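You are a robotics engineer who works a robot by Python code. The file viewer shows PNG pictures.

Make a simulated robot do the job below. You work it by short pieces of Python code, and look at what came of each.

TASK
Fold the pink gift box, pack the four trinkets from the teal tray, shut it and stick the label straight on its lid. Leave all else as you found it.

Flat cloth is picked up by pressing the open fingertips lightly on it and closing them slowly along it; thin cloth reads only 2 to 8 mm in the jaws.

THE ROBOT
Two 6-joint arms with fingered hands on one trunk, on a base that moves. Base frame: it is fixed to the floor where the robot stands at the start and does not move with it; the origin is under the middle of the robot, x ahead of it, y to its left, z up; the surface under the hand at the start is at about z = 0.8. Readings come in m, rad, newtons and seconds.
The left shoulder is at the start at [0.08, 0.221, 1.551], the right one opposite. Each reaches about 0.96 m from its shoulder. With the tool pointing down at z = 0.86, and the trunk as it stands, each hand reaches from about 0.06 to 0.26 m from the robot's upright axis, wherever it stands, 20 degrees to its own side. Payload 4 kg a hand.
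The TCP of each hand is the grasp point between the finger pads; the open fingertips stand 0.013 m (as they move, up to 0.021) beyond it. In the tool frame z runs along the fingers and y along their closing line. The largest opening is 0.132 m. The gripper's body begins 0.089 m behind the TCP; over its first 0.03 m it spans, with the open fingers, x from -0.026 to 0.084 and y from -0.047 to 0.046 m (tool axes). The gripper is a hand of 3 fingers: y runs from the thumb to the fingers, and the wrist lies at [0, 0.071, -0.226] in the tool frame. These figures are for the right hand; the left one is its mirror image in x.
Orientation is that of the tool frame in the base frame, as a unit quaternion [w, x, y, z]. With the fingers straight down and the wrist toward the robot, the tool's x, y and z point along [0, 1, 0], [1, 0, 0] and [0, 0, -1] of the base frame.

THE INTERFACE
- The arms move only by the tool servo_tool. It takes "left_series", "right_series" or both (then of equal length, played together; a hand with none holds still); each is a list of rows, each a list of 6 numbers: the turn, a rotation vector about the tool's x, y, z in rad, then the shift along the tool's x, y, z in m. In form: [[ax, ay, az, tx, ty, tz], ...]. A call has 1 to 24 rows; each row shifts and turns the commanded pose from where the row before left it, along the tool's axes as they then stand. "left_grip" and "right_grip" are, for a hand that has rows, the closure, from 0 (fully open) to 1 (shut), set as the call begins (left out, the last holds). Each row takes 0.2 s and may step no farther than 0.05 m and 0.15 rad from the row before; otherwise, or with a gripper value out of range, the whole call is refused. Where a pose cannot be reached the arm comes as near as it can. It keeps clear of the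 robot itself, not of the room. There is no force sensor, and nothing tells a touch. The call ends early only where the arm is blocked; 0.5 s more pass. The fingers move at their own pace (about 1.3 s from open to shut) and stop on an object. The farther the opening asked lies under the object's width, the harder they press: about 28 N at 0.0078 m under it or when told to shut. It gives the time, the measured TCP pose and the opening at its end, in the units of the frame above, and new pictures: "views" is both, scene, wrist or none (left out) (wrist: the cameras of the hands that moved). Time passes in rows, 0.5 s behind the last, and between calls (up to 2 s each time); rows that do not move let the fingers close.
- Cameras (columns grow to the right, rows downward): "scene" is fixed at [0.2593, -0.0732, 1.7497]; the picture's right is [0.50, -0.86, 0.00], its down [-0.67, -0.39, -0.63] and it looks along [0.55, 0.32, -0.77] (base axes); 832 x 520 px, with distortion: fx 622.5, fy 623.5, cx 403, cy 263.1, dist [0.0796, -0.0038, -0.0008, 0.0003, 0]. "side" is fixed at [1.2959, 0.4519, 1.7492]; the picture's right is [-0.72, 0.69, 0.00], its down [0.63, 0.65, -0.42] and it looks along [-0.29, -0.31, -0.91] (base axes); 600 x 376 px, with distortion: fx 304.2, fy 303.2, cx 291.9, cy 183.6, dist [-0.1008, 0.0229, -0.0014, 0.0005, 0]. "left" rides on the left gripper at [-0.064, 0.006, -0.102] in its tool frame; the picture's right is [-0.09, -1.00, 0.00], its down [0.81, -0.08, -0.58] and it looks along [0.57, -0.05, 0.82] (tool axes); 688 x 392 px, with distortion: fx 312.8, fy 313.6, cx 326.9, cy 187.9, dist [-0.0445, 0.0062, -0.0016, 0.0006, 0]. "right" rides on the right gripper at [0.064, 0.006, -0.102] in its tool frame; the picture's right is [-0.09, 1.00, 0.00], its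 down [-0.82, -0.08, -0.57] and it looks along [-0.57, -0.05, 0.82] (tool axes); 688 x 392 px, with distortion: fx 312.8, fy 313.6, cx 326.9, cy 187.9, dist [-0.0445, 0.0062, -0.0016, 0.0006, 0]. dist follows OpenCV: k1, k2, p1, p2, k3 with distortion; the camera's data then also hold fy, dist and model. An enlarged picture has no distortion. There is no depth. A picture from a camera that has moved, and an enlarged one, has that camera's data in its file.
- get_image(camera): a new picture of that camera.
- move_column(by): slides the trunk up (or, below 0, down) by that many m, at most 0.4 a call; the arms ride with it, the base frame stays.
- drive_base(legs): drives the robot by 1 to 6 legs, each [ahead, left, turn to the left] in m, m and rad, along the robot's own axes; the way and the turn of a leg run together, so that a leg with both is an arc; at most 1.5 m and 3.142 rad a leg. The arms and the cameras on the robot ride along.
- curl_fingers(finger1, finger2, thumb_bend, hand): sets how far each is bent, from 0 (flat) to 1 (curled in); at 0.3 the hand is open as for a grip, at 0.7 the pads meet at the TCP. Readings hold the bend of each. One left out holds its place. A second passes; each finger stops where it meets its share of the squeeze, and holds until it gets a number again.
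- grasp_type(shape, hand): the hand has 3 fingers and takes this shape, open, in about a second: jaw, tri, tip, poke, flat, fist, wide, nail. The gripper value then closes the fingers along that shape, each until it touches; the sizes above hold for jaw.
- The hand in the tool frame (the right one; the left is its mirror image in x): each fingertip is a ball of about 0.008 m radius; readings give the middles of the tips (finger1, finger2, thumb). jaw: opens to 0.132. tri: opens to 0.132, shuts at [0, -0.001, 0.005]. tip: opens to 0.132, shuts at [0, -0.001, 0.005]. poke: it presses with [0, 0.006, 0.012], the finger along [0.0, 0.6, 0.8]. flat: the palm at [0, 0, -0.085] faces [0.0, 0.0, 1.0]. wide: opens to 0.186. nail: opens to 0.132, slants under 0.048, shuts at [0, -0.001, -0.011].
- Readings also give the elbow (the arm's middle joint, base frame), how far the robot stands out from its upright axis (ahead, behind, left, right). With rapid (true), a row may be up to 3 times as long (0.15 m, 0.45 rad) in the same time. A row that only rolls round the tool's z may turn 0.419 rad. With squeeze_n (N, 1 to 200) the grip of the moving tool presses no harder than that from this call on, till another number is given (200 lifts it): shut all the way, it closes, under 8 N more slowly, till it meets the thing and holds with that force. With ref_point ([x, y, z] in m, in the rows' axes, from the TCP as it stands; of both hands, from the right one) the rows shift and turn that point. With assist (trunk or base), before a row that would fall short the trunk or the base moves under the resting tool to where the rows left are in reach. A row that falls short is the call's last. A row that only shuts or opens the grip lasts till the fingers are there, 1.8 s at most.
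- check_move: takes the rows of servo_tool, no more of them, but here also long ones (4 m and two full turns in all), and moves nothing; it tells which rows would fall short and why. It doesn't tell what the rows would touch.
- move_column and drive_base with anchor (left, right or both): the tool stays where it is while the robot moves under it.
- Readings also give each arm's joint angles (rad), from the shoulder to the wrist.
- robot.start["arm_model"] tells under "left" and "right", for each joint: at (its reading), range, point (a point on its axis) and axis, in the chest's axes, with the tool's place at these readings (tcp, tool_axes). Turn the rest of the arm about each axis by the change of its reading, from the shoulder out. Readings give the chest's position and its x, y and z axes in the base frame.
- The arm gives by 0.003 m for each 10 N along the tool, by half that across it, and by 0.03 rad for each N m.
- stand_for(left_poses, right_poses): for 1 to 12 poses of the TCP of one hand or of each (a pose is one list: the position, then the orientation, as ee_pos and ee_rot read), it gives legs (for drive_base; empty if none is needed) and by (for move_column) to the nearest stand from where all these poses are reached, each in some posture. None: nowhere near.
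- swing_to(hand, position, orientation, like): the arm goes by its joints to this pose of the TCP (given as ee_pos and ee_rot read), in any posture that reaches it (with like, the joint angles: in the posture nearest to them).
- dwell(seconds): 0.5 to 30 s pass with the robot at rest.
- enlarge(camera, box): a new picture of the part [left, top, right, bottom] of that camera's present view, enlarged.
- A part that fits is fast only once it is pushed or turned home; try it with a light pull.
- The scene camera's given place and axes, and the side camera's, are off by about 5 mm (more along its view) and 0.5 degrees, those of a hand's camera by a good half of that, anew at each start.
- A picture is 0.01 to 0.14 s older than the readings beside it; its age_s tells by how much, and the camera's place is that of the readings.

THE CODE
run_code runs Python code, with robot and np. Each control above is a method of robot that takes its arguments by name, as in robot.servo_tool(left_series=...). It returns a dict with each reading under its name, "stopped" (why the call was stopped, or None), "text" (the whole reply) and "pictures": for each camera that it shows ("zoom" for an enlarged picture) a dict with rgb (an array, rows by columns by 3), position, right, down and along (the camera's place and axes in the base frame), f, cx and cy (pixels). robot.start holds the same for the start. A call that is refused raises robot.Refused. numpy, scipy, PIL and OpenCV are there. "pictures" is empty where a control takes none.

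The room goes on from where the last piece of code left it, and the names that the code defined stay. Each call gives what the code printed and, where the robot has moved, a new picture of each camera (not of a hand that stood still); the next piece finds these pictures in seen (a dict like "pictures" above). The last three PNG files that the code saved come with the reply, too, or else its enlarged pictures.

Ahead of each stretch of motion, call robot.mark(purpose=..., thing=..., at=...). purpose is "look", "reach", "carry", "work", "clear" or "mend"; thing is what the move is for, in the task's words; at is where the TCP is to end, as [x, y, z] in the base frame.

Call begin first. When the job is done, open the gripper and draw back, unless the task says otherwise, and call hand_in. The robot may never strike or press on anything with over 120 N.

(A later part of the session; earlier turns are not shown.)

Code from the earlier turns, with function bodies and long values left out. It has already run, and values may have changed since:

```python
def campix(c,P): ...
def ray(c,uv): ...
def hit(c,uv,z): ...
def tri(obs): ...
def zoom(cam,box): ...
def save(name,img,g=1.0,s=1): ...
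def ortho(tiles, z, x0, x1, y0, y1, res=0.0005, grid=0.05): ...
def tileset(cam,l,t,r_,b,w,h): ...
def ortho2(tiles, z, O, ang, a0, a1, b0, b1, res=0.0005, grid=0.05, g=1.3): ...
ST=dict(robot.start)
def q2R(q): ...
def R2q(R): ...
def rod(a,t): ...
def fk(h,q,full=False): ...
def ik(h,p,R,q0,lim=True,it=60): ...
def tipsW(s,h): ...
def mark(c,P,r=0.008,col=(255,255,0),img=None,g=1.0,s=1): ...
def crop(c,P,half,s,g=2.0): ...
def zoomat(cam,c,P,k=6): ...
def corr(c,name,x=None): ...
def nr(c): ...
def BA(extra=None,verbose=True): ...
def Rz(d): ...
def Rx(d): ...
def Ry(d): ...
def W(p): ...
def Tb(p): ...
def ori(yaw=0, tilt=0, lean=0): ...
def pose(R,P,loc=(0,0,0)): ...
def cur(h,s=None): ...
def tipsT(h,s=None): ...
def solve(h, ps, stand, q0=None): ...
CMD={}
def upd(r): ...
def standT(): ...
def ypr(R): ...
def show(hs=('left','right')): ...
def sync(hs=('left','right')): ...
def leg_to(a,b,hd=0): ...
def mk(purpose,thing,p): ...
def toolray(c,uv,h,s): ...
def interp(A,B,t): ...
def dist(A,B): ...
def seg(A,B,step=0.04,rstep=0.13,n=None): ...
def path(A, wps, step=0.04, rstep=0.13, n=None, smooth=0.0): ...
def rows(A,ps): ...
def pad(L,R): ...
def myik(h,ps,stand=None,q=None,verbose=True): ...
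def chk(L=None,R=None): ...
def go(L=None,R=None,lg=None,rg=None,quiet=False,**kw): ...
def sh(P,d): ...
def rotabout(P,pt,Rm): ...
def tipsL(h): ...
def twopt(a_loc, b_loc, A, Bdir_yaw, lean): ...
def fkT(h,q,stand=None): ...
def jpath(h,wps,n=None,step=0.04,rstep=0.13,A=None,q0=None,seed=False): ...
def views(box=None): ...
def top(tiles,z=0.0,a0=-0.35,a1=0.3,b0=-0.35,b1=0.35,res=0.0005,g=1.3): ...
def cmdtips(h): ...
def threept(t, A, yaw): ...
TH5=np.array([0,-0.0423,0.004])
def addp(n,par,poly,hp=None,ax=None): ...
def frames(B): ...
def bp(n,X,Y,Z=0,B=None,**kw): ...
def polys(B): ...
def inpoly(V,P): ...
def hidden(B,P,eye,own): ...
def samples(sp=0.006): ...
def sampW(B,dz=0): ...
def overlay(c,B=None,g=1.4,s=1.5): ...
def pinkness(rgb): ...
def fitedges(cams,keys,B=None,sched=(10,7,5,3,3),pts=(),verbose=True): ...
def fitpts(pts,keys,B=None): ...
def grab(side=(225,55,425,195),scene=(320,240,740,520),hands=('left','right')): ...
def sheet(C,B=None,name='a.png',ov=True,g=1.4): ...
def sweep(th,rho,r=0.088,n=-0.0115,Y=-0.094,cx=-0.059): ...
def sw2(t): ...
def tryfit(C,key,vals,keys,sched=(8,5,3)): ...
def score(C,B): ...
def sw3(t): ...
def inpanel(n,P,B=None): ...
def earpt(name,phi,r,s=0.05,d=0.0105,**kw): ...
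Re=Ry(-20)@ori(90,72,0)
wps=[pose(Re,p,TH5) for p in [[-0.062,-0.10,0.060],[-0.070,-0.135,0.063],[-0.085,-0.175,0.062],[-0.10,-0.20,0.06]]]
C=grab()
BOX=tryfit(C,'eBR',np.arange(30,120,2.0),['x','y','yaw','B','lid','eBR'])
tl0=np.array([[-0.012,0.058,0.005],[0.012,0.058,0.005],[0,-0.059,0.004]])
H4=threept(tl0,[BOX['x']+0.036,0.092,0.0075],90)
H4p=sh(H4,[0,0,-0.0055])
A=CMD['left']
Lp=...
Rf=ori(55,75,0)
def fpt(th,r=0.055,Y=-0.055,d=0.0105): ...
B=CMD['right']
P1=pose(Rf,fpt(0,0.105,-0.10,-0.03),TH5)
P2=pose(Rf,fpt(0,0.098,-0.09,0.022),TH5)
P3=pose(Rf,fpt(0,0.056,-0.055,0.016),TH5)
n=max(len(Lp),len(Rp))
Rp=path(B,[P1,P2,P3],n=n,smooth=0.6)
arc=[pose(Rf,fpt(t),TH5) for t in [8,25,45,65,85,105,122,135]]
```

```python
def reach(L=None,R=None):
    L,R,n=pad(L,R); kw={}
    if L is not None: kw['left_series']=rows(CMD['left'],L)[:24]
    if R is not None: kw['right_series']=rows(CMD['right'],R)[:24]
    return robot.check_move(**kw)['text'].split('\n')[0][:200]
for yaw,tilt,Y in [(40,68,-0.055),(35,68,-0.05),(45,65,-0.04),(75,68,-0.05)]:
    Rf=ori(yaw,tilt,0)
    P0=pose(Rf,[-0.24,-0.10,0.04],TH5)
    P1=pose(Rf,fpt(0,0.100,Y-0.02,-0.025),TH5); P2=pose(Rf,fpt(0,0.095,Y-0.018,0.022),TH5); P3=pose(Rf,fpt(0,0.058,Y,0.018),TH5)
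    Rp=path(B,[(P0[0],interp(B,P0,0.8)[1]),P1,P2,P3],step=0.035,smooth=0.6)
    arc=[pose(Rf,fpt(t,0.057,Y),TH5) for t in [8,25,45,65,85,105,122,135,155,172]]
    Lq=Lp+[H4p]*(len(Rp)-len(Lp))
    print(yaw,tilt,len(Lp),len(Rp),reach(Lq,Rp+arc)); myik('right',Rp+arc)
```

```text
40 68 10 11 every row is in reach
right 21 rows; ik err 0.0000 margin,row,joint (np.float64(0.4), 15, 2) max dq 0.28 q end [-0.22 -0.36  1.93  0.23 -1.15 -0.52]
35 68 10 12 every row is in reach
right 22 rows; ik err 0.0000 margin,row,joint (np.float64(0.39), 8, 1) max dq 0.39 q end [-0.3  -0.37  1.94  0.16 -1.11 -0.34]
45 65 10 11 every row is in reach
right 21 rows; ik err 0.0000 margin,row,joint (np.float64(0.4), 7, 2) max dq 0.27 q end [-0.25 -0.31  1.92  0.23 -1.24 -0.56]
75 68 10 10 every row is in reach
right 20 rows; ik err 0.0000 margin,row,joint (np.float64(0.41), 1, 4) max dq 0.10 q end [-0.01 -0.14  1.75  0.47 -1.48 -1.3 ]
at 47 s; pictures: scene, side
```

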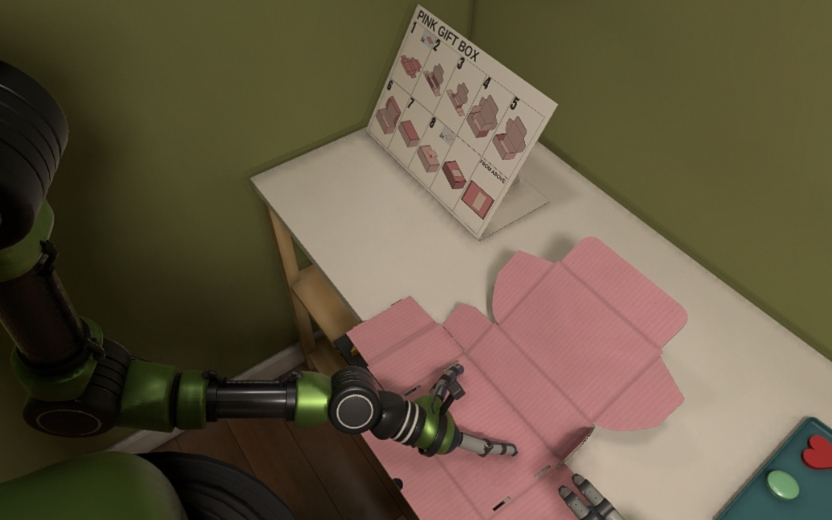

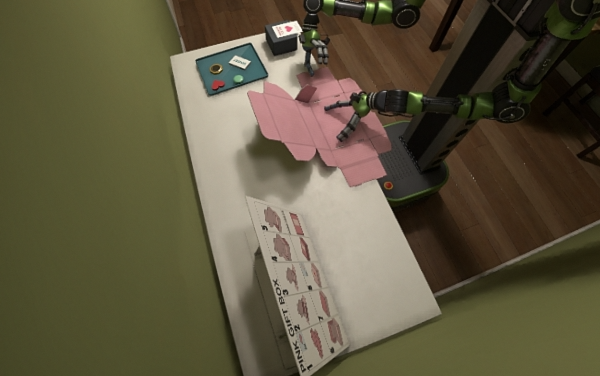

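```python
yaw,tilt,Y=48,68,-0.05
Rf=ori(yaw,tilt,0)
P0=pose(Rf,[-0.24,-0.10,0.04],TH5)
P1=pose(Rf,fpt(0,0.100,Y-0.02,-0.025),TH5); P2=pose(Rf,fpt(0,0.095,Y-0.018,0.022),TH5); P3=pose(Rf,fpt(0,0.058,Y,0.019),TH5)
Rp=path(B,[(P0[0],interp(B,P0,0.8)[1]),P1,P2,P3],step=0.035,smooth=0.6)
arc=[pose(Rf,fpt(t,0.057,Y),TH5) for t in [6,22,42,62,82,102,120,135]]
Lq=Lp+[H4p]*(len(Rp)-len(Lp))
t=reach(Lq,Rp+arc); print(t); assert t.startswith('every')
mk('reach','front wall of the pink gift box',P3[0])
go(Lq,Rp,lg=0.46)
print(ST['left_fingertips'])
C=grab(); BOX=fitedges(list(C.values()),['x','y','yaw','B','lid','eBR','F'],sched=(6,4,3)); sheet(C)
```

```text
every row is in reach
NOTE ["left joints allow a turn about the tool's z of: [0.873, -1.047]", "right joints allow a turn about the tool's z of: [3.665, -2.269]"]
left [-0.0982  0.0343  0.0134] yaw,tilt,lean [89.8  0.4 -0.3] gap 0.0996  err(mm) [0.2 0.3 6.9] rot [-0.1 -0.3 -0.2]
   tips [[-0.0868, 0.0923, 0.0092], [-0.1096, 0.0926, 0.0087], [-0.0986, -0.025, 0.009]] q [-0.271  0.168  1.496  0.667 -1.475  1.831]
right [-0.2616 -0.0472  0.0222] yaw,tilt,lean [48.2 68.1 -0.2] gap 0.0656  err(mm) [-1.2 -3.5 -0. ] rot [-0.1 -0.3  0.2]
   tips [[-0.2569, -0.0234, 0.0585], [-0.2386, -0.0407, 0.0588], [-0.2688, -0.0564, -0.0183]] q [-0.262 -0.604  1.972  0.312 -0.97  -0.702]
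t 50.0 stand [-0.606 -0.002  0.608  0.451] stopped None
[[-0.0112, 0.058, 0.0047], [0.0117, 0.0582, 0.0051], [0.0002, -0.0593, 0.004]]
{'x': -0.1346, 'y': -0.002, 'yaw': 0.5, 'B': 37.4, 'lid': -0.8, 'eBR': 76.9, 'F': 2.9} n [736, 448, 238, 509] med 0.79
at 50 s; pictures: scene, right, left, side, a.png
```

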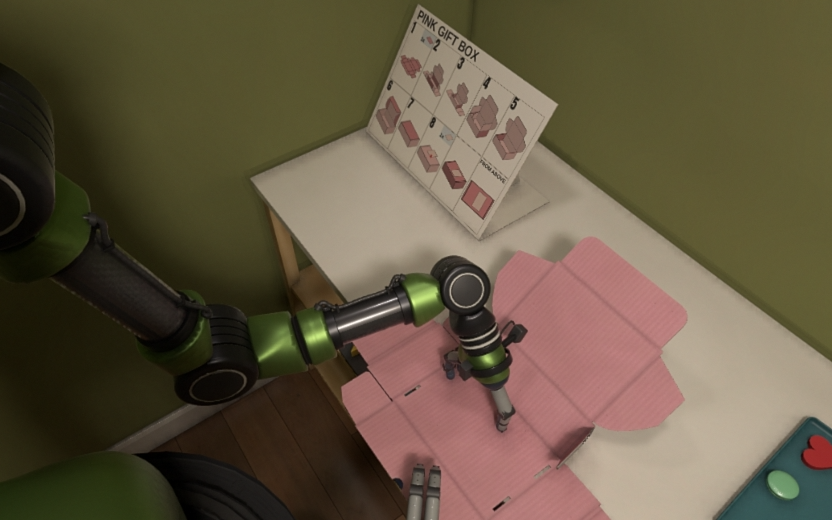

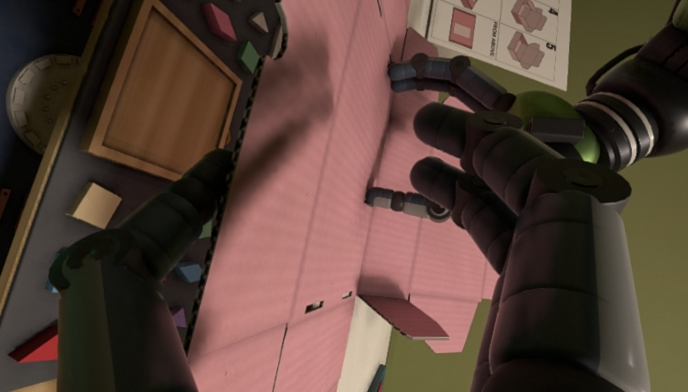

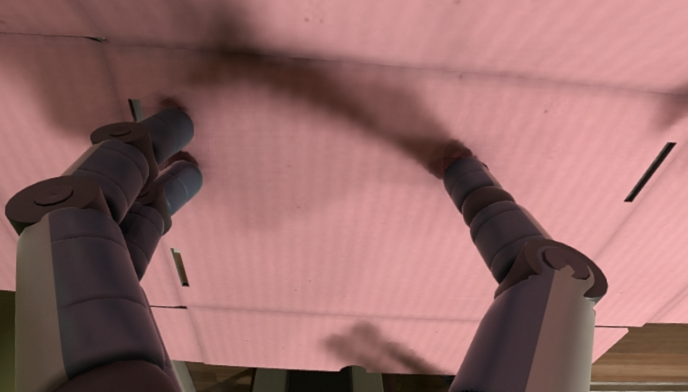

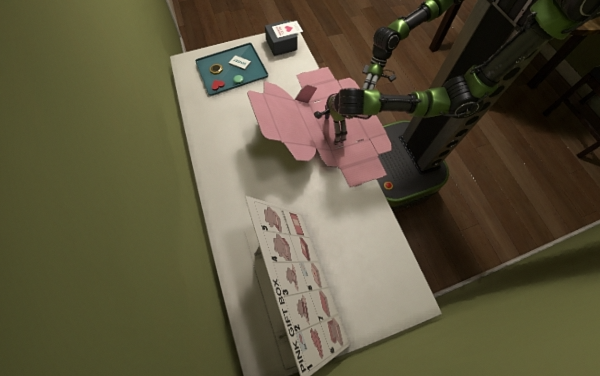

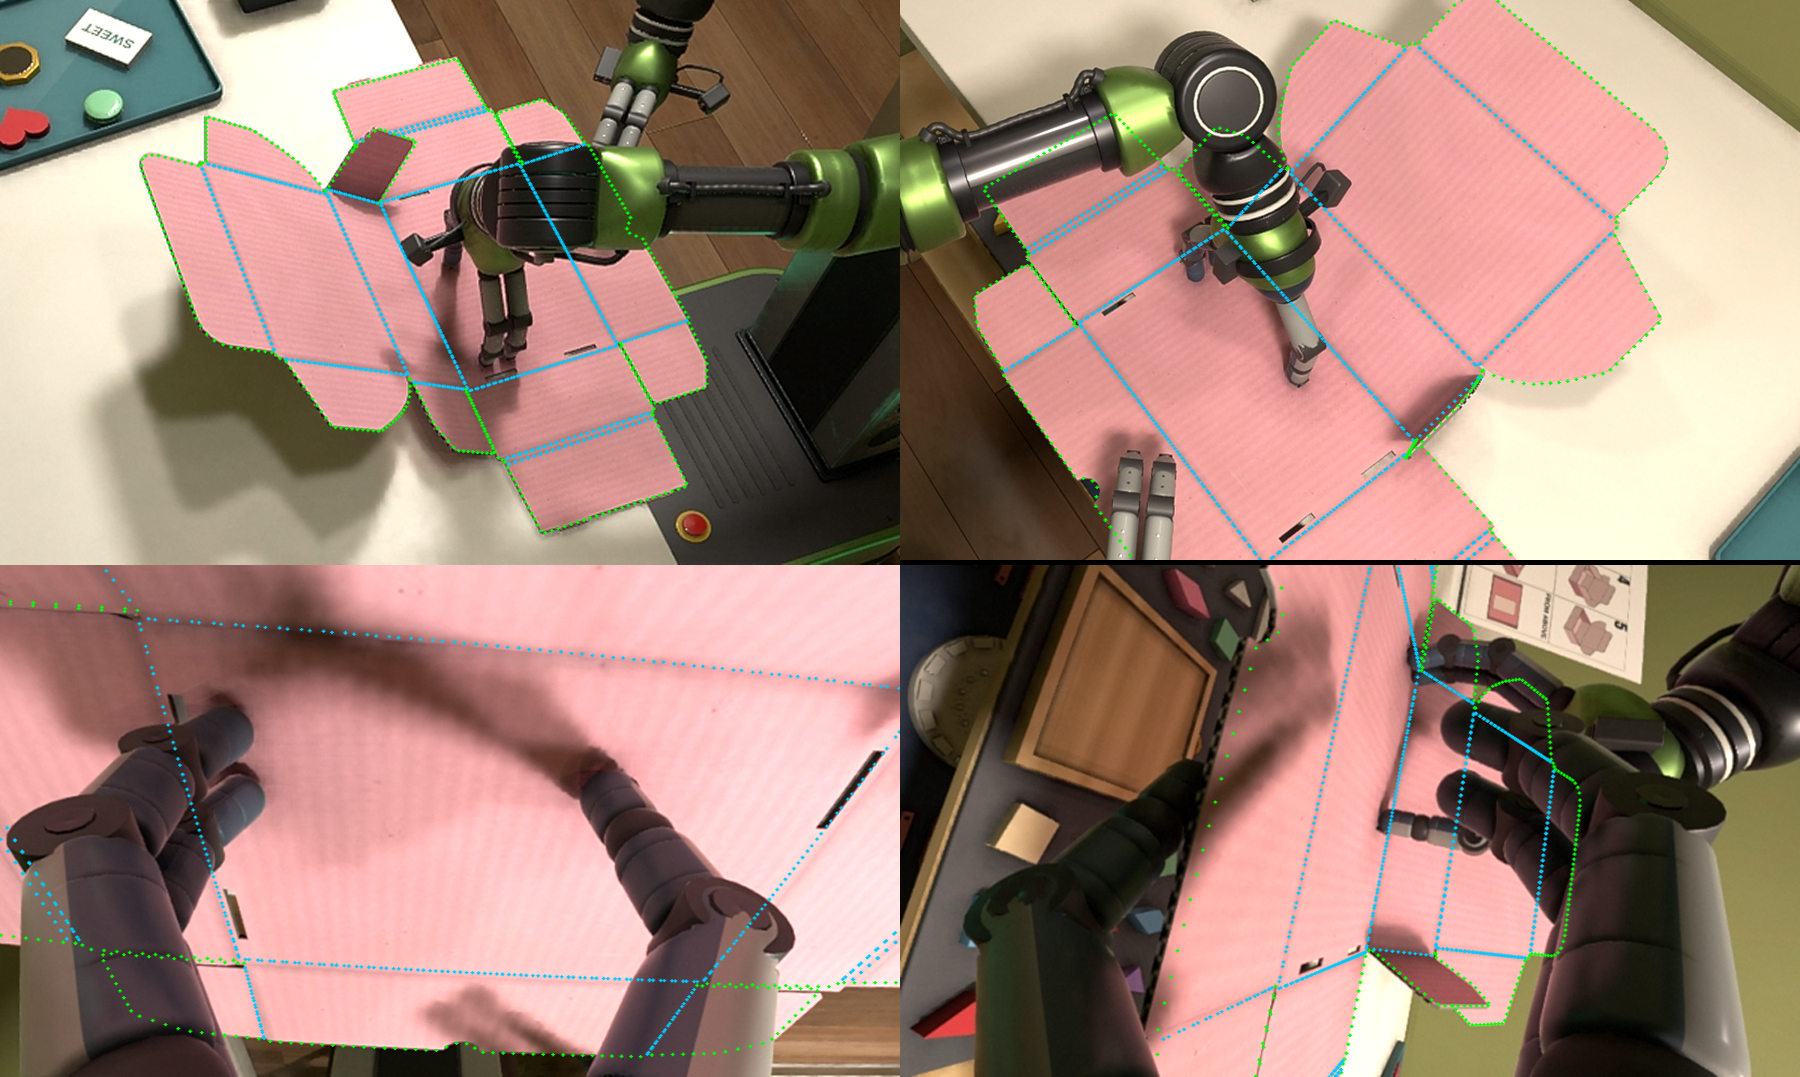

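```python
BOX['F']=0.
arc=[pose(Rf,fpt(t,0.057,Y)+[0.001,0.003,0],TH5) for t in [6,22,42,62,82,102,120,135]]
mk('work','front wall of the pink gift box',arc[-1][0])
go(None,arc)
C=grab()
BOX=tryfit(C,'F',np.arange(110,150,2.0),['x','y','yaw','B','F','eFL','eFR']); sheet(C); print(inpanel('F',tipsT('right')[2]),ST['right_fingertips']); show(['left'])
```

```text
NOTE ["right joints allow a turn about the tool's z of: [3.84, -1.571]"]
right [-0.1699 -0.0428  0.087 ] yaw,tilt,lean [48.4 67.8  0.1] gap 0.0609  err(mm) [-1.9 -2.4 -0.7] rot [-0.1  0.2  0.4]
   tips [[-0.165, -0.019, 0.1233], [-0.1466, -0.0363, 0.1234], [-0.1772, -0.0505, 0.0503]] q [-0.176 -0.393  2.051  0.305 -1.278 -0.695]
t 52.2 stand [-0.605 -0.002  0.608  0.565] stopped None
{'x': -0.1279, 'y': -0.0023, 'yaw': 3.9, 'B': 36.7, 'F': 119.2, 'eFL': -2.9, 'eFR': 108.3} n [547, 337, 191, 235] med 1.41
[-0.1323 -0.0447 -0.0044] [[0.0122, 0.0415, 0.0058], [-0.013, 0.0414, 0.0051], [0.0003, -0.038, 0.0041]]
left [-0.0945  0.0341  0.0129] yaw,tilt,lean [90.   0.6 -0.2] gap 0.1015  err(mm) [3.9 0.2 6.4] rot [ 0.1 -0.2  0. ]
   tips [[-0.0833, 0.0922, 0.0089], [-0.1062, 0.0925, 0.0085], [-0.0945, -0.0259, 0.008]] q [-0.272  0.171  1.494  0.661 -1.473  1.834]
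t 52.2 stand [-0.605 -0.002  0.608  0.565] stopped None
at 52 s; pictures: scene, right, side, a.png
```

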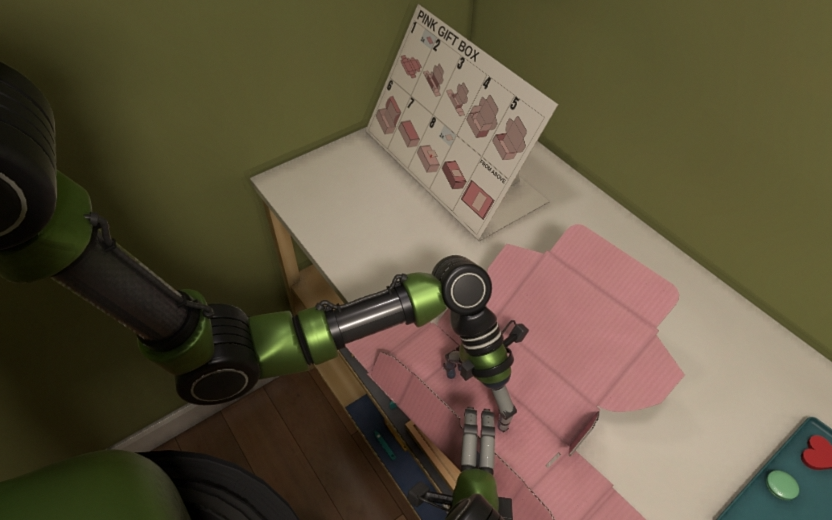

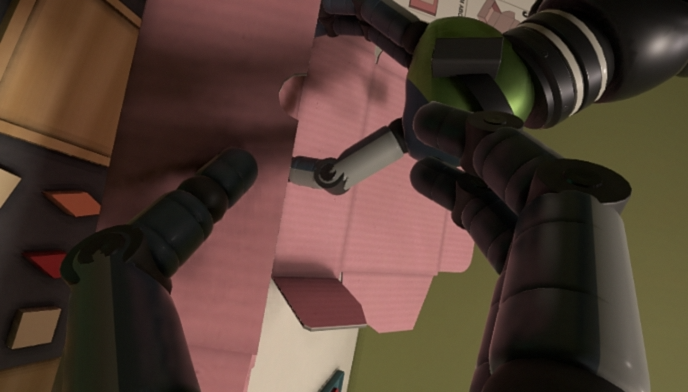

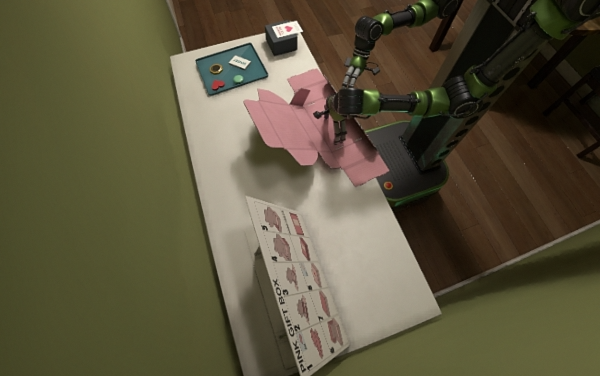

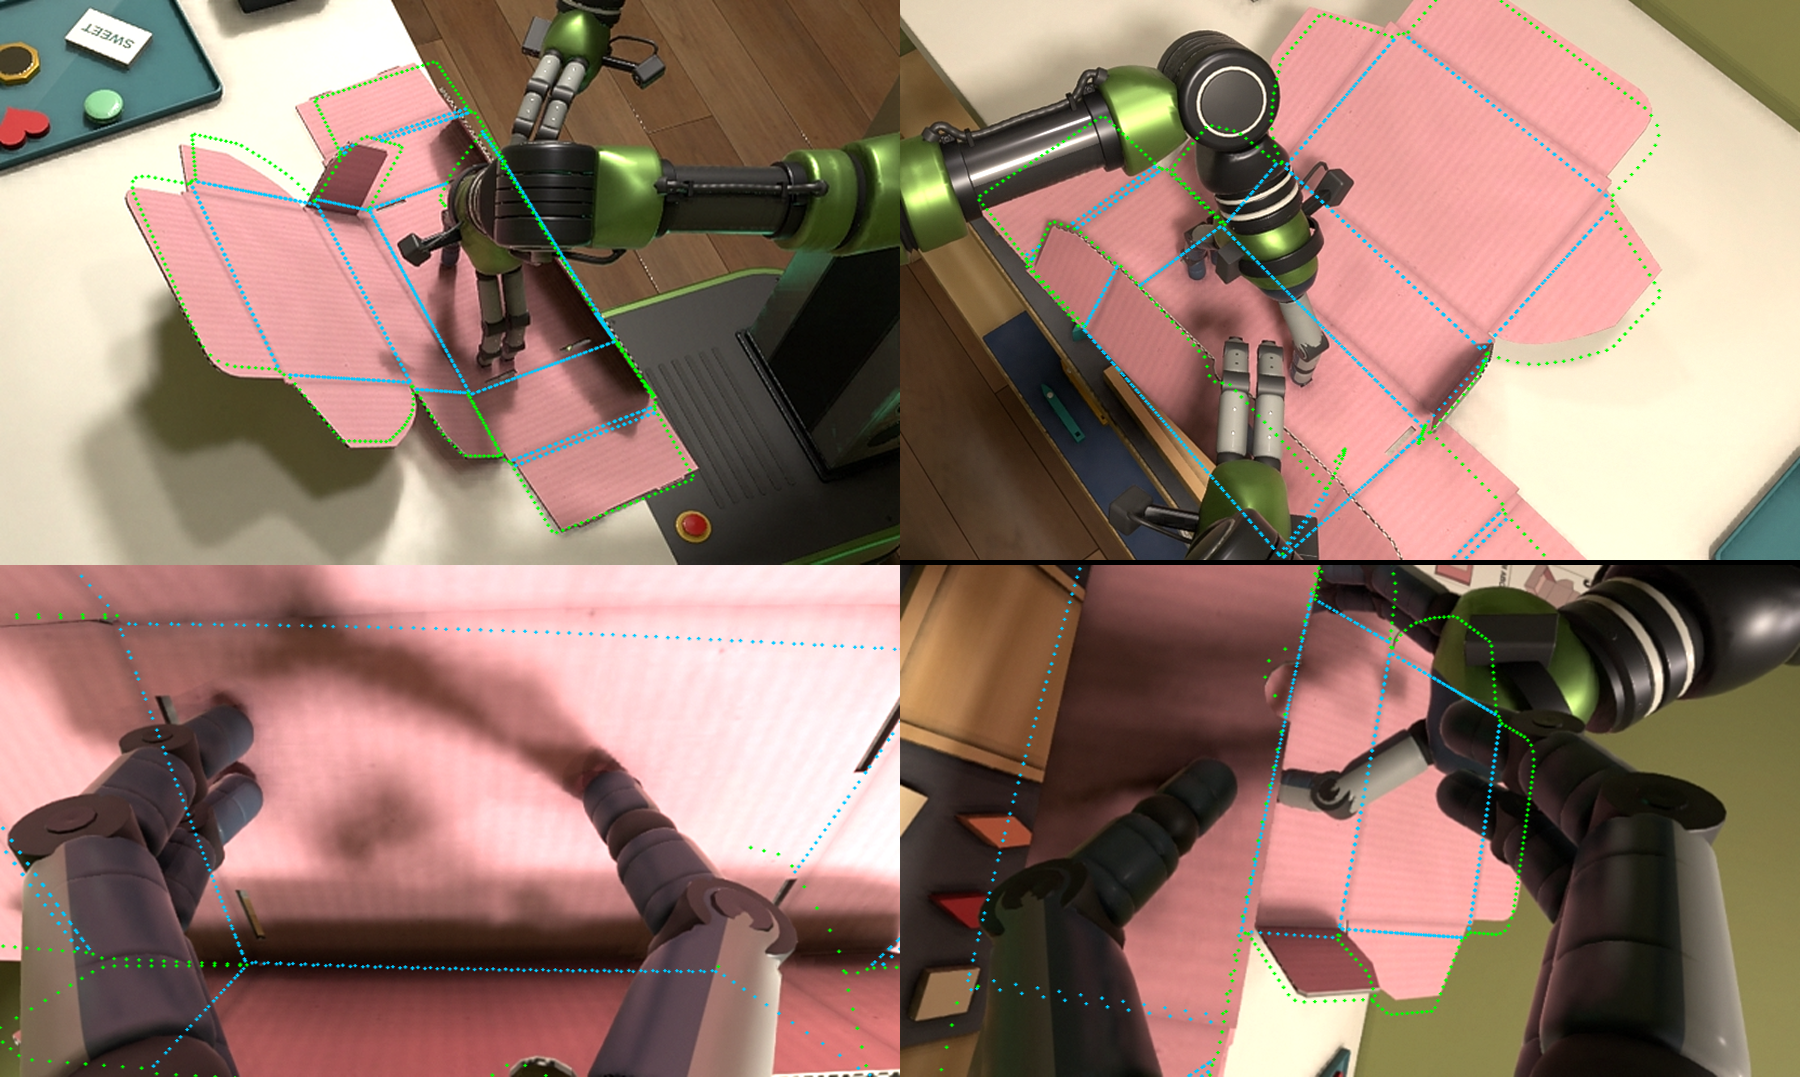

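```python
BOX.update(eFR=0.,eFL=0.,yaw=7.5,x=-0.122,y=0.003,F=110.,B=37.)
BOX=fitedges(list(C.values()),['x','y','yaw','B','F'],sched=(14,10,7,5,3,3))
BOX=fitedges(list(C.values()),['x','y','z','yaw','pitch','B','F','eFL','eFR','lid','eBR'],sched=(5,3,3))
sheet(C); print(inpanel('F',tipsT('right')[2]))
```

```text
{'x': -0.1206, 'y': -0.0038, 'yaw': 7.1, 'B': 37.6, 'F': 118.4} n [754, 501, 226, 306] med 0.76
{'x': -0.1205, 'y': -0.0039, 'z': -0.0, 'yaw': 7.1, 'pitch': 0.3, 'B': 37.5, 'F': 118.4, 'eFL': -0.4, 'eFR': -1.2, 'lid': -1.0, 'eBR': 77.1} n [748, 505, 250, 318] med 0.76
[-0.1287 -0.0392 -0.0122]
at 52 s; pictures: a.png
```

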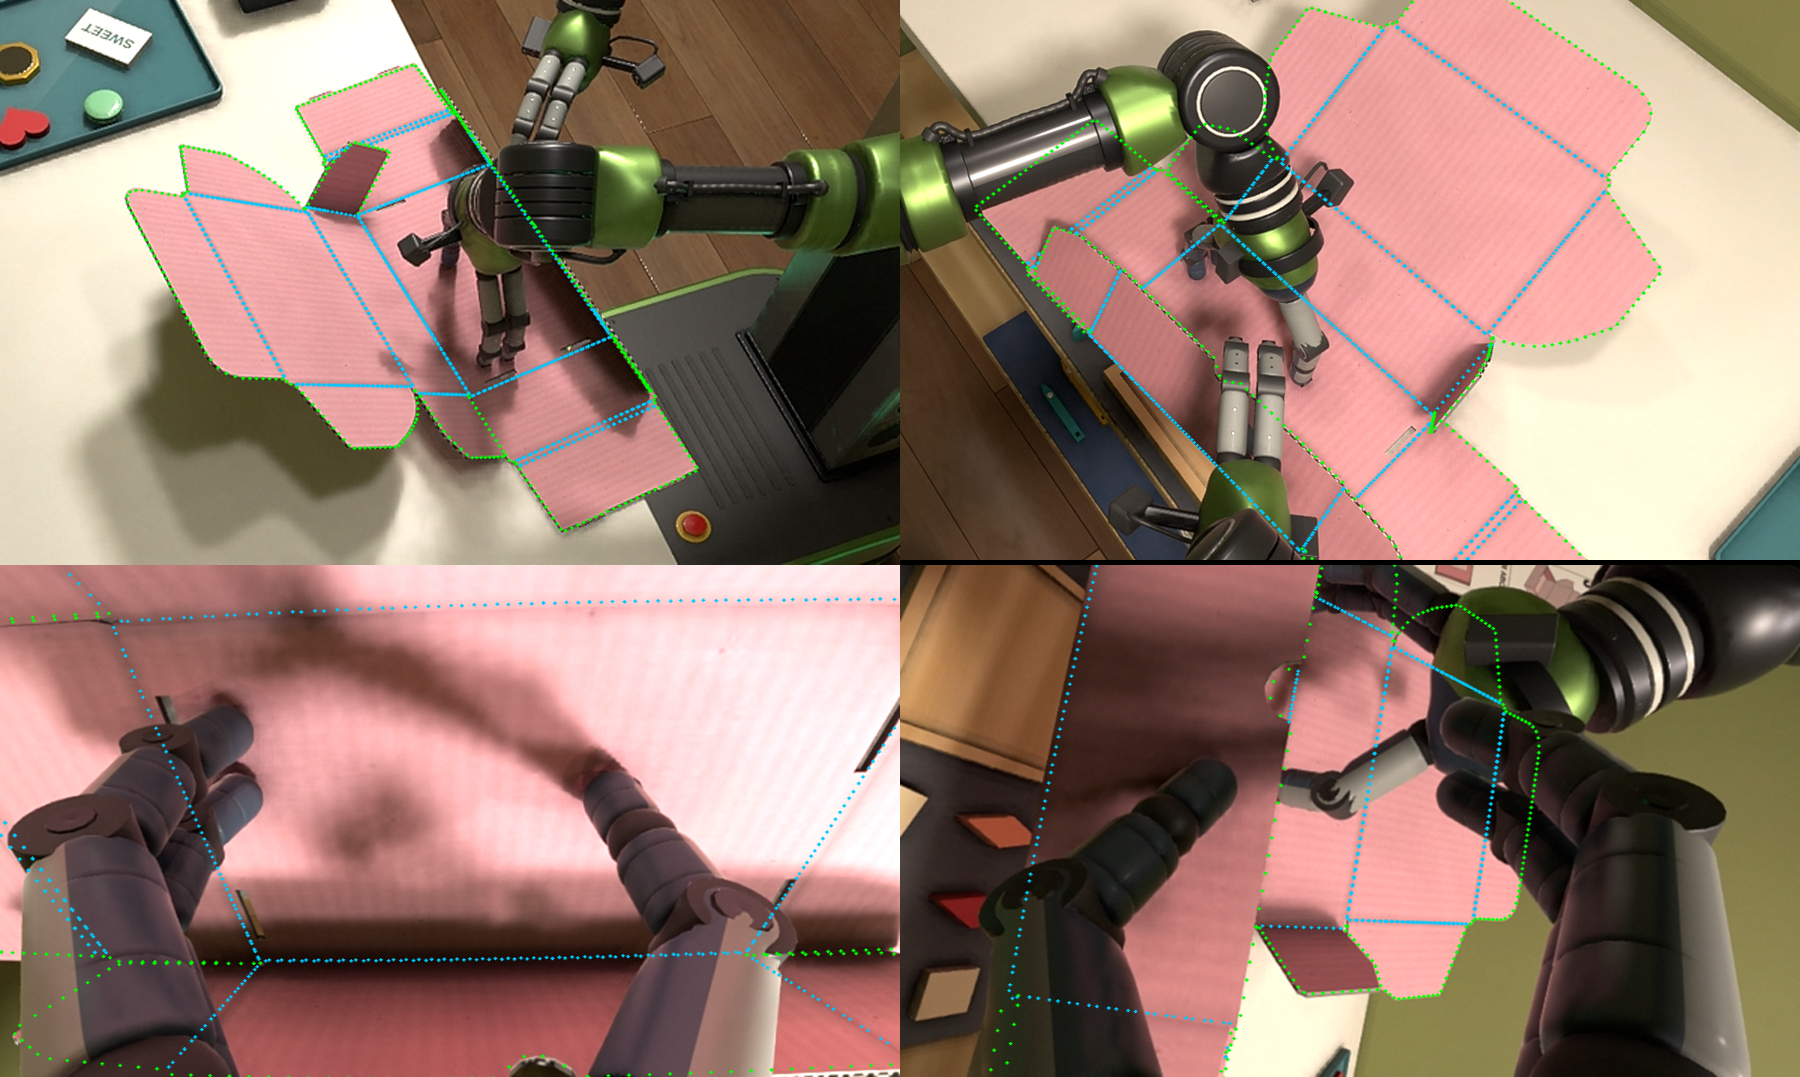

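```python
BOX.update(z=0.0005,pitch=0.,eFL=0.,eFR=0.,lid=0.,flR=0.)
def bori(yaw,tilt=0,lean=0): return Rz(BOX['yaw'])@ori(yaw,tilt,lean)
Rg=bori(68,70,0)
A=CMD['right']
def wp(t,P): return pose(interp(A,(A[0],Rg),t)[1],P,TH5)
wps=[wp(0.05,bp('F',-0.1285,-0.04,-0.0115,F=112)),wp(0.2,bp('F',-0.128,-0.05,-0.0115,F=90)),wp(0.45,bp('F',-0.126,-0.075,-0.012,F=68)),wp(0.7,bp('F',-0.122,-0.11,-0.016,F=52)),wp(1,bp('F',-0.119,-0.163,-0.018,F=48))]
Rp=path(A,wps,step=0.024,smooth=0.5)
print(reach(None,Rp))
mk('reach','right front ear of the pink gift box',Rp[-1][0])
go(None,Rp)
C=grab()
BOX=tryfit(C,'F',np.arange(40,90,2.0),['x','y','yaw','B','F','eFL','eFR']); sheet(C); print(inpanel('eFR',tipsT('right')[2]),ST['right_fingertips']); show(['left'])
```

```text
every row is in reach
NOTE ["right joints allow a turn about the tool's z of: [0.524, -1.047]"]
right [-0.2124 -0.1734  0.0608] yaw,tilt,lean [75.5 70.1  0.1] gap 0.0663  err(mm) [ 2.1 -3.5 -0.1] rot [0.1 0.  0.4]
   tips [[-0.2192, -0.1514, 0.0979], [-0.195, -0.1583, 0.098], [-0.2152, -0.1837, 0.0183]] q [ 0.473 -0.23   1.826  0.517 -1.696 -1.744]
t 54.3 stand [-0.604 -0.002  0.608  0.565] stopped None
{'x': -0.1201, 'y': -0.0039, 'yaw': 7.1, 'B': 37.1, 'F': 57.6, 'eFL': 1.0, 'eFR': -1.0} n [743, 531, 228, 584] med 0.82
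[-0.1137 -0.1671 -0.0237] [[0.0122, 0.0415, 0.0058], [-0.013, 0.0414, 0.0051], [0.0001, -0.0436, 0.0044]]
left [-0.0947  0.034   0.0129] yaw,tilt,lean [89.8  0.4 -0.4] gap 0.1007  err(mm) [3.7 0.1 6.4] rot [-0.1 -0.4 -0.2]
   tips [[-0.0832, 0.092, 0.0087], [-0.1061, 0.0924, 0.0083], [-0.095, -0.026, 0.0082]] q [-0.272  0.169  1.497  0.663 -1.473  1.833]
t 54.3 stand [-0.604 -0.002  0.608  0.565] stopped None
at 54 s; pictures: scene, right, side, a.png
```

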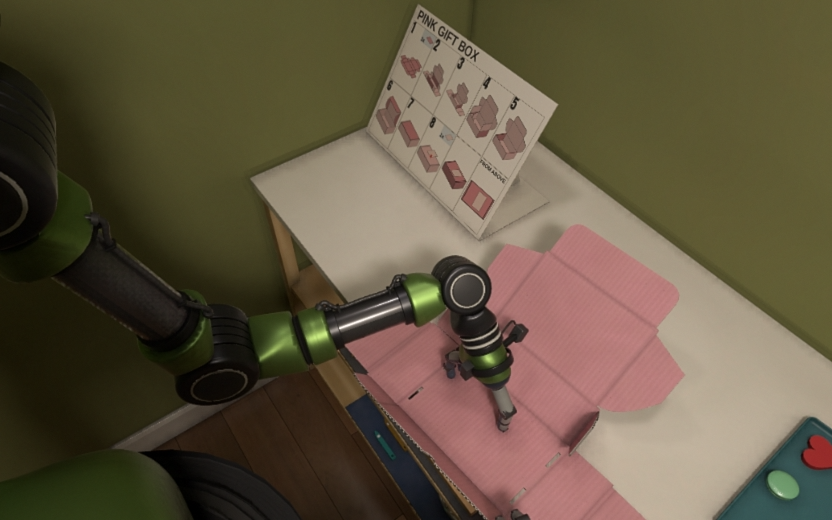

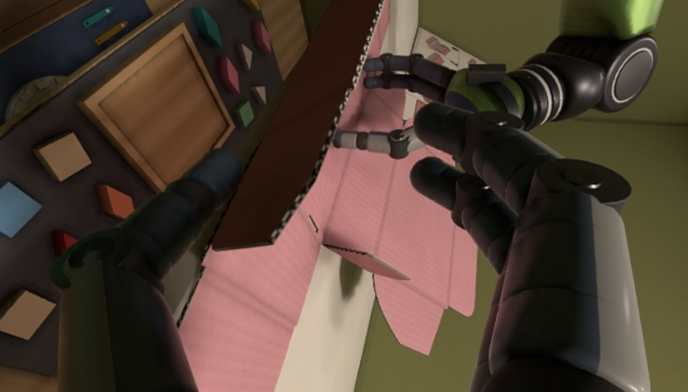

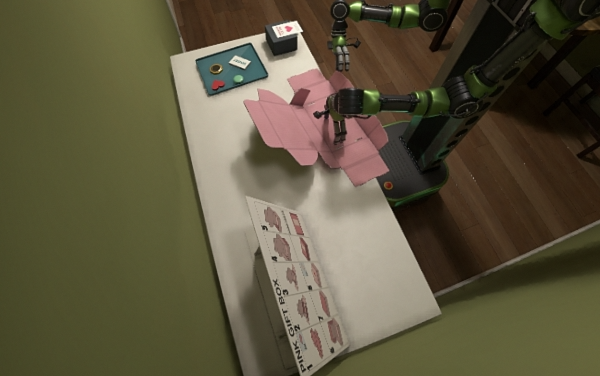

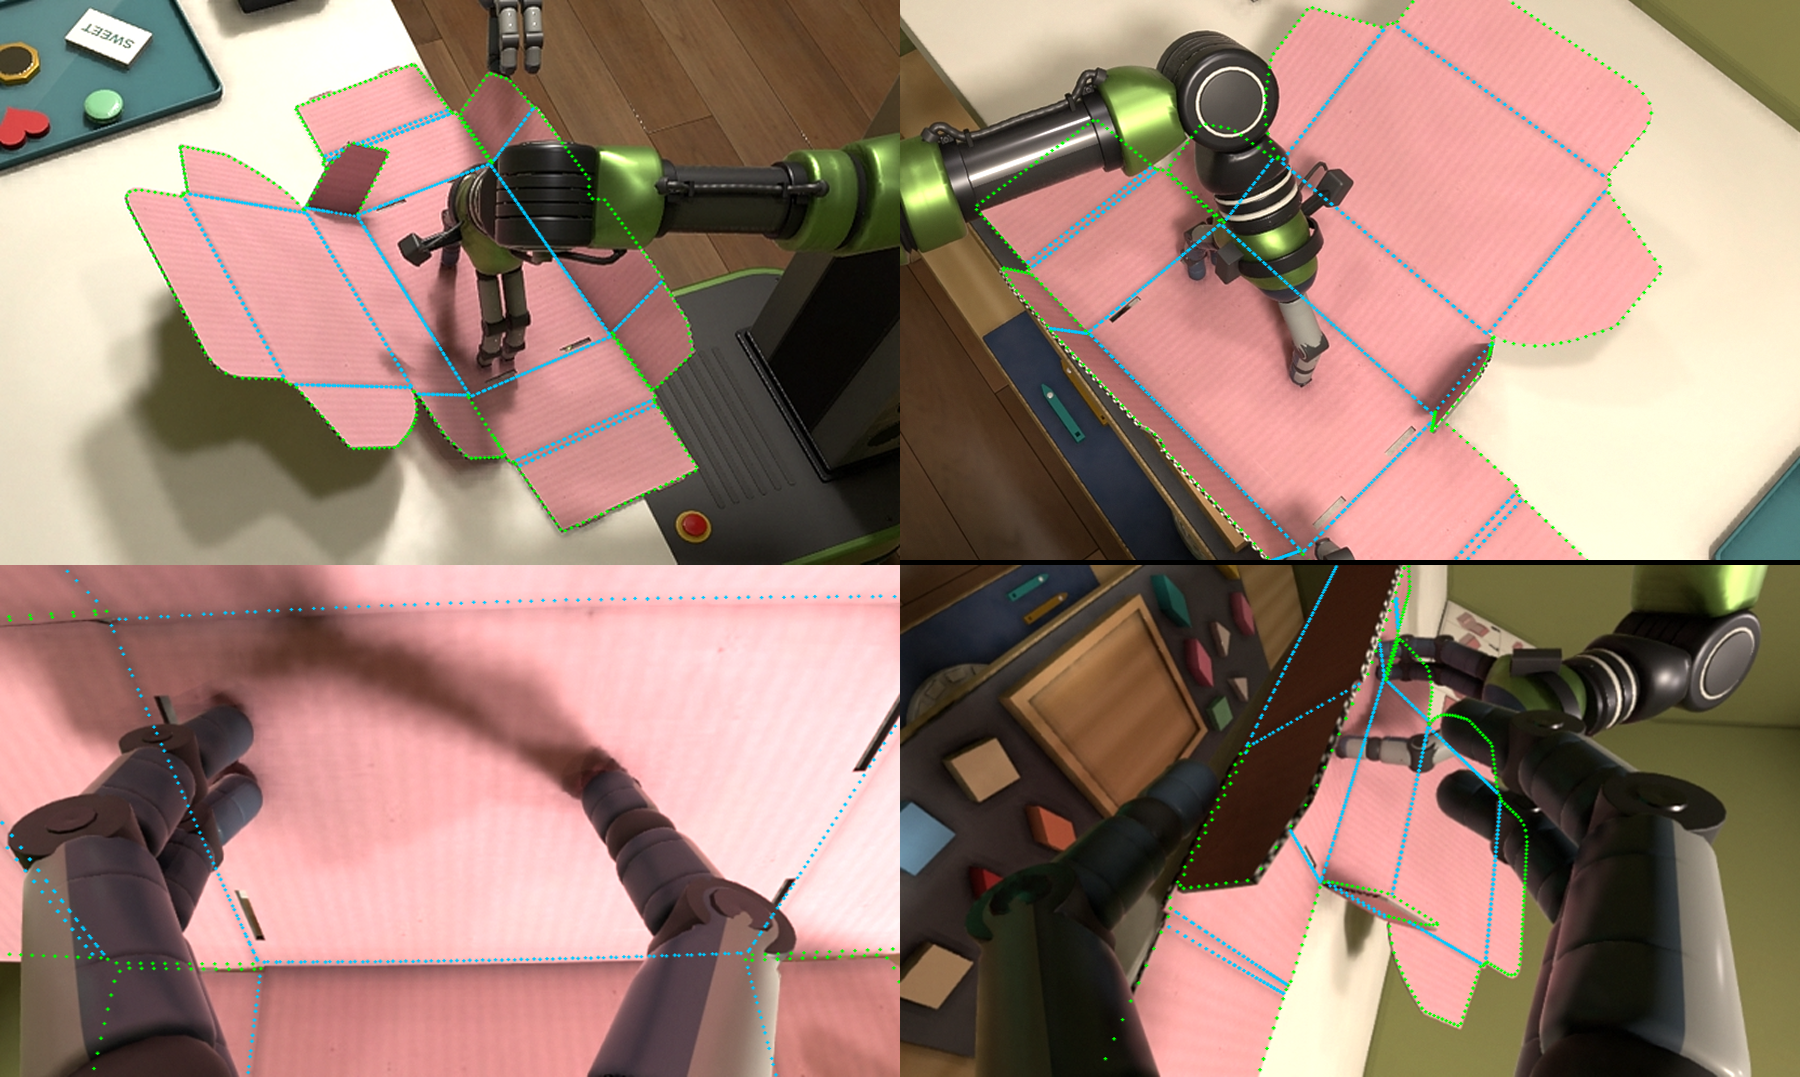

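```python
CMD['right']=sh(CMD['right'],[0.001,-0.0028,-0.0005])
BOX.update(eFL=0.,eFR=0.)
arc=[pose(Rg,bp('eFR',-0.0765-np.interp(f,[0,90],[0.040,0.034]),-0.1645,-0.0105,B=dict(BOX,eFR=f,F=np.interp(f,[0,40,90,160],[57.6,60,57,52]))),TH5) for f in [0,18,40,62,84,106,126,142,153,158]]
print(reach(None,arc))
mk('work','right front ear of the pink gift box',arc[-1][0])
go(None,arc)
C=grab()
BOX['eFR']=155.
BOX=tryfit(C,'F',np.arange(36,62,2.0),['F'],sched=(5,3))
BOX=tryfit(C,'eFR',np.arange(120,178,2.0),['x','y','yaw','F','eFR']); sheet(C); print(inpanel('eFR',tipsT('right')[2]),ST['right_fingertips'])
```

```text
every row is in reach
NOTE ["right joints allow a turn about the tool's z of: [0.698, -1.396]"]
right [-0.1835 -0.0732  0.086 ] yaw,tilt,lean [75.2 69.9 -0.1] gap 0.0653  err(mm) [-0.2  0.9  1.2] rot [-0.1 -0.   0.1]
   tips [[-0.1903, -0.0511, 0.123], [-0.1661, -0.0582, 0.1232], [-0.1861, -0.0834, 0.0447]] q [ 0.119 -0.236  1.904  0.517 -1.583 -1.4  ]
t 56.8 stand [-0.604 -0.002  0.608  0.565] stopped None
{'F': 51.1} n [710, 504, 221, 452] med 0.74
{'x': -0.12, 'y': -0.0037, 'yaw': 7.0, 'F': 51.2, 'eFR': 128.9} n [718, 505, 223, 459] med 0.79
[-0.1108 -0.1644  0.0149] [[0.0122, 0.0415, 0.0058], [-0.013, 0.0414, 0.0051], [0.0, -0.0424, 0.0043]]
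at 57 s; pictures: scene, right, side, a.png
```

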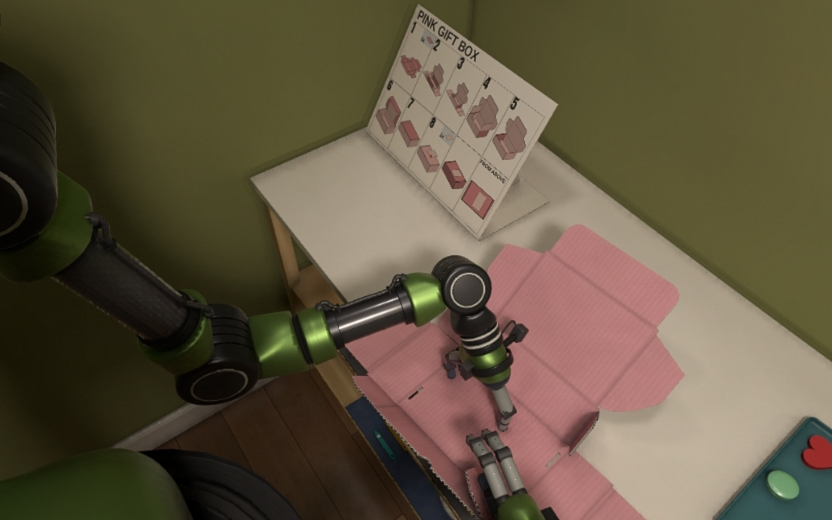

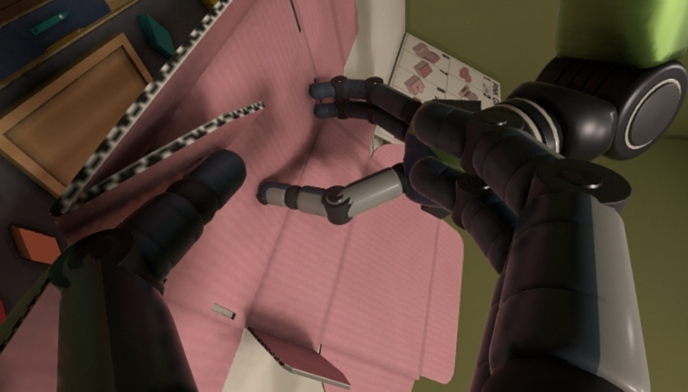

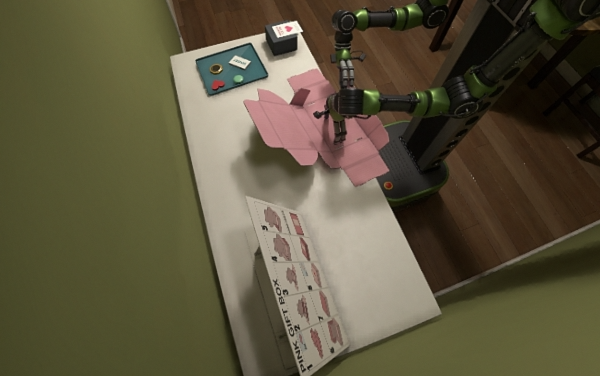

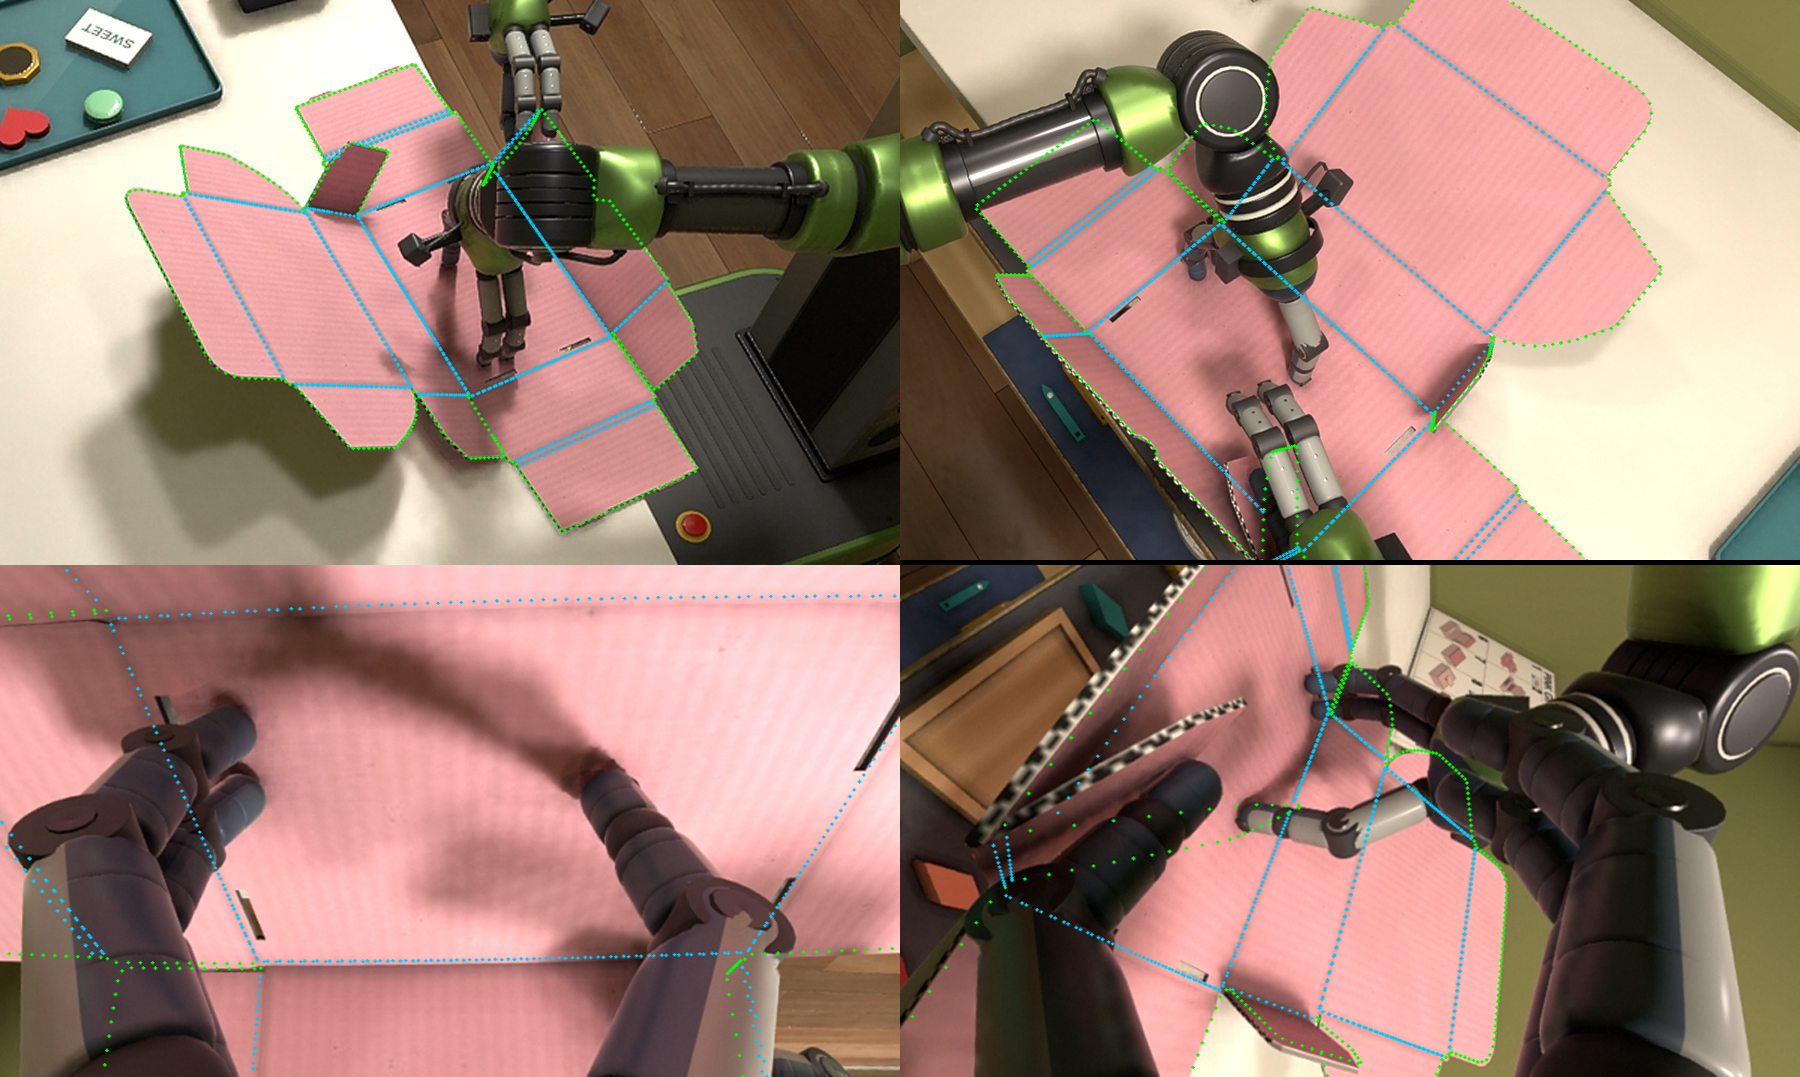

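```python
BOX.update(eFR=77.,F=54.)
RF2=np.array([-0.0125,0.008,0.005]); RF1=np.array([0.012,0.008,0.005]); RFm=np.array([0,0.008,0.005])
Rs=ori(58,80,0)
e=bp('oR',-0.078,-0.150); print('edge',e)
U0=np.array([-0.1775,e[1],-0.016])
A=CMD['right']
w1=pose(Rg,bp('eFR',-0.111,-0.1645,-0.0105,B=dict(BOX,eFR=115)),TH5)
w2=pose(Rg,bp('eFR',-0.113,-0.1645,-0.013,B=dict(BOX,eFR=68)),TH5)
w3=pose(interp(A,(0*A[0],Rs),0.4)[1],bp('base',-0.075,-0.185,0.05),TH5)
part1=path(A,[w1,w2,w3],step=0.028,smooth=0.5)
w4=pose(Rs,U0+[-0.028,-0.012,0.035],RF2); w5=pose(Rs,U0+[-0.022,-0.006,-0.002],RF2); w6=pose(Rs,U0+[-0.002,0,0],RF2)
part2=path(w3,[w4,w5,w6],step=0.02,smooth=0.5)
print(reach(None,part1+part2))
for P in part1+part2: print(inpanel('base',P[0]+P[1]@TH5),inpanel('base',P[0]+P[1]@RF2),inpanel('base',P[0]+P[1]@[0,-0.009,0.004]))
```

```text
edge [-0.179  -0.1622  0.0005]
every row is in reach
[-0.0633 -0.0922  0.0517] [-0.0449 -0.08    0.0986] [-0.059  -0.0816  0.083 ]
[-0.0592 -0.1146  0.0552] [-0.0408 -0.1024  0.1022] [-0.0549 -0.104   0.0865]
[-0.0634 -0.1391  0.0537] [-0.045  -0.1271  0.1007] [-0.0591 -0.1286  0.085 ]
[-0.069  -0.1623  0.0518] [-0.0508 -0.1524  0.0993] [-0.0647 -0.1528  0.0835]
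[-0.075 -0.185  0.05 ] [-0.0572 -0.1779  0.0982] [-0.0708 -0.1769  0.082 ]
[-0.0845 -0.1796  0.0337] [-0.0669 -0.174   0.0821] [-0.0803 -0.1722  0.0659]
[-0.0939 -0.1742  0.0173] [-0.0767 -0.1701  0.0661] [-0.0898 -0.1676  0.0497]
[-0.1033 -0.1688  0.001 ] [-0.0865 -0.1663  0.05  ] [-0.0993 -0.1629  0.0336]
[-0.1126 -0.1635 -0.0153] [-0.0963 -0.1624  0.0339] [-0.1088 -0.1583  0.0174]
[-0.1199 -0.1585 -0.0319] [-0.104  -0.1587  0.0174] [-0.1163 -0.154   0.0008]
[-0.118  -0.1556 -0.0505] [-0.1022 -0.1559 -0.0012] [-0.1144 -0.1511 -0.0177]
[-0.1116 -0.1528 -0.0655] [-0.0958 -0.1531 -0.0161] [-0.108  -0.1483 -0.0327]
[-0.0943 -0.1496 -0.0659] [-0.0785 -0.1499 -0.0165] [-0.0907 -0.1451 -0.0331]
at 57 s; pictures: scene, side
```

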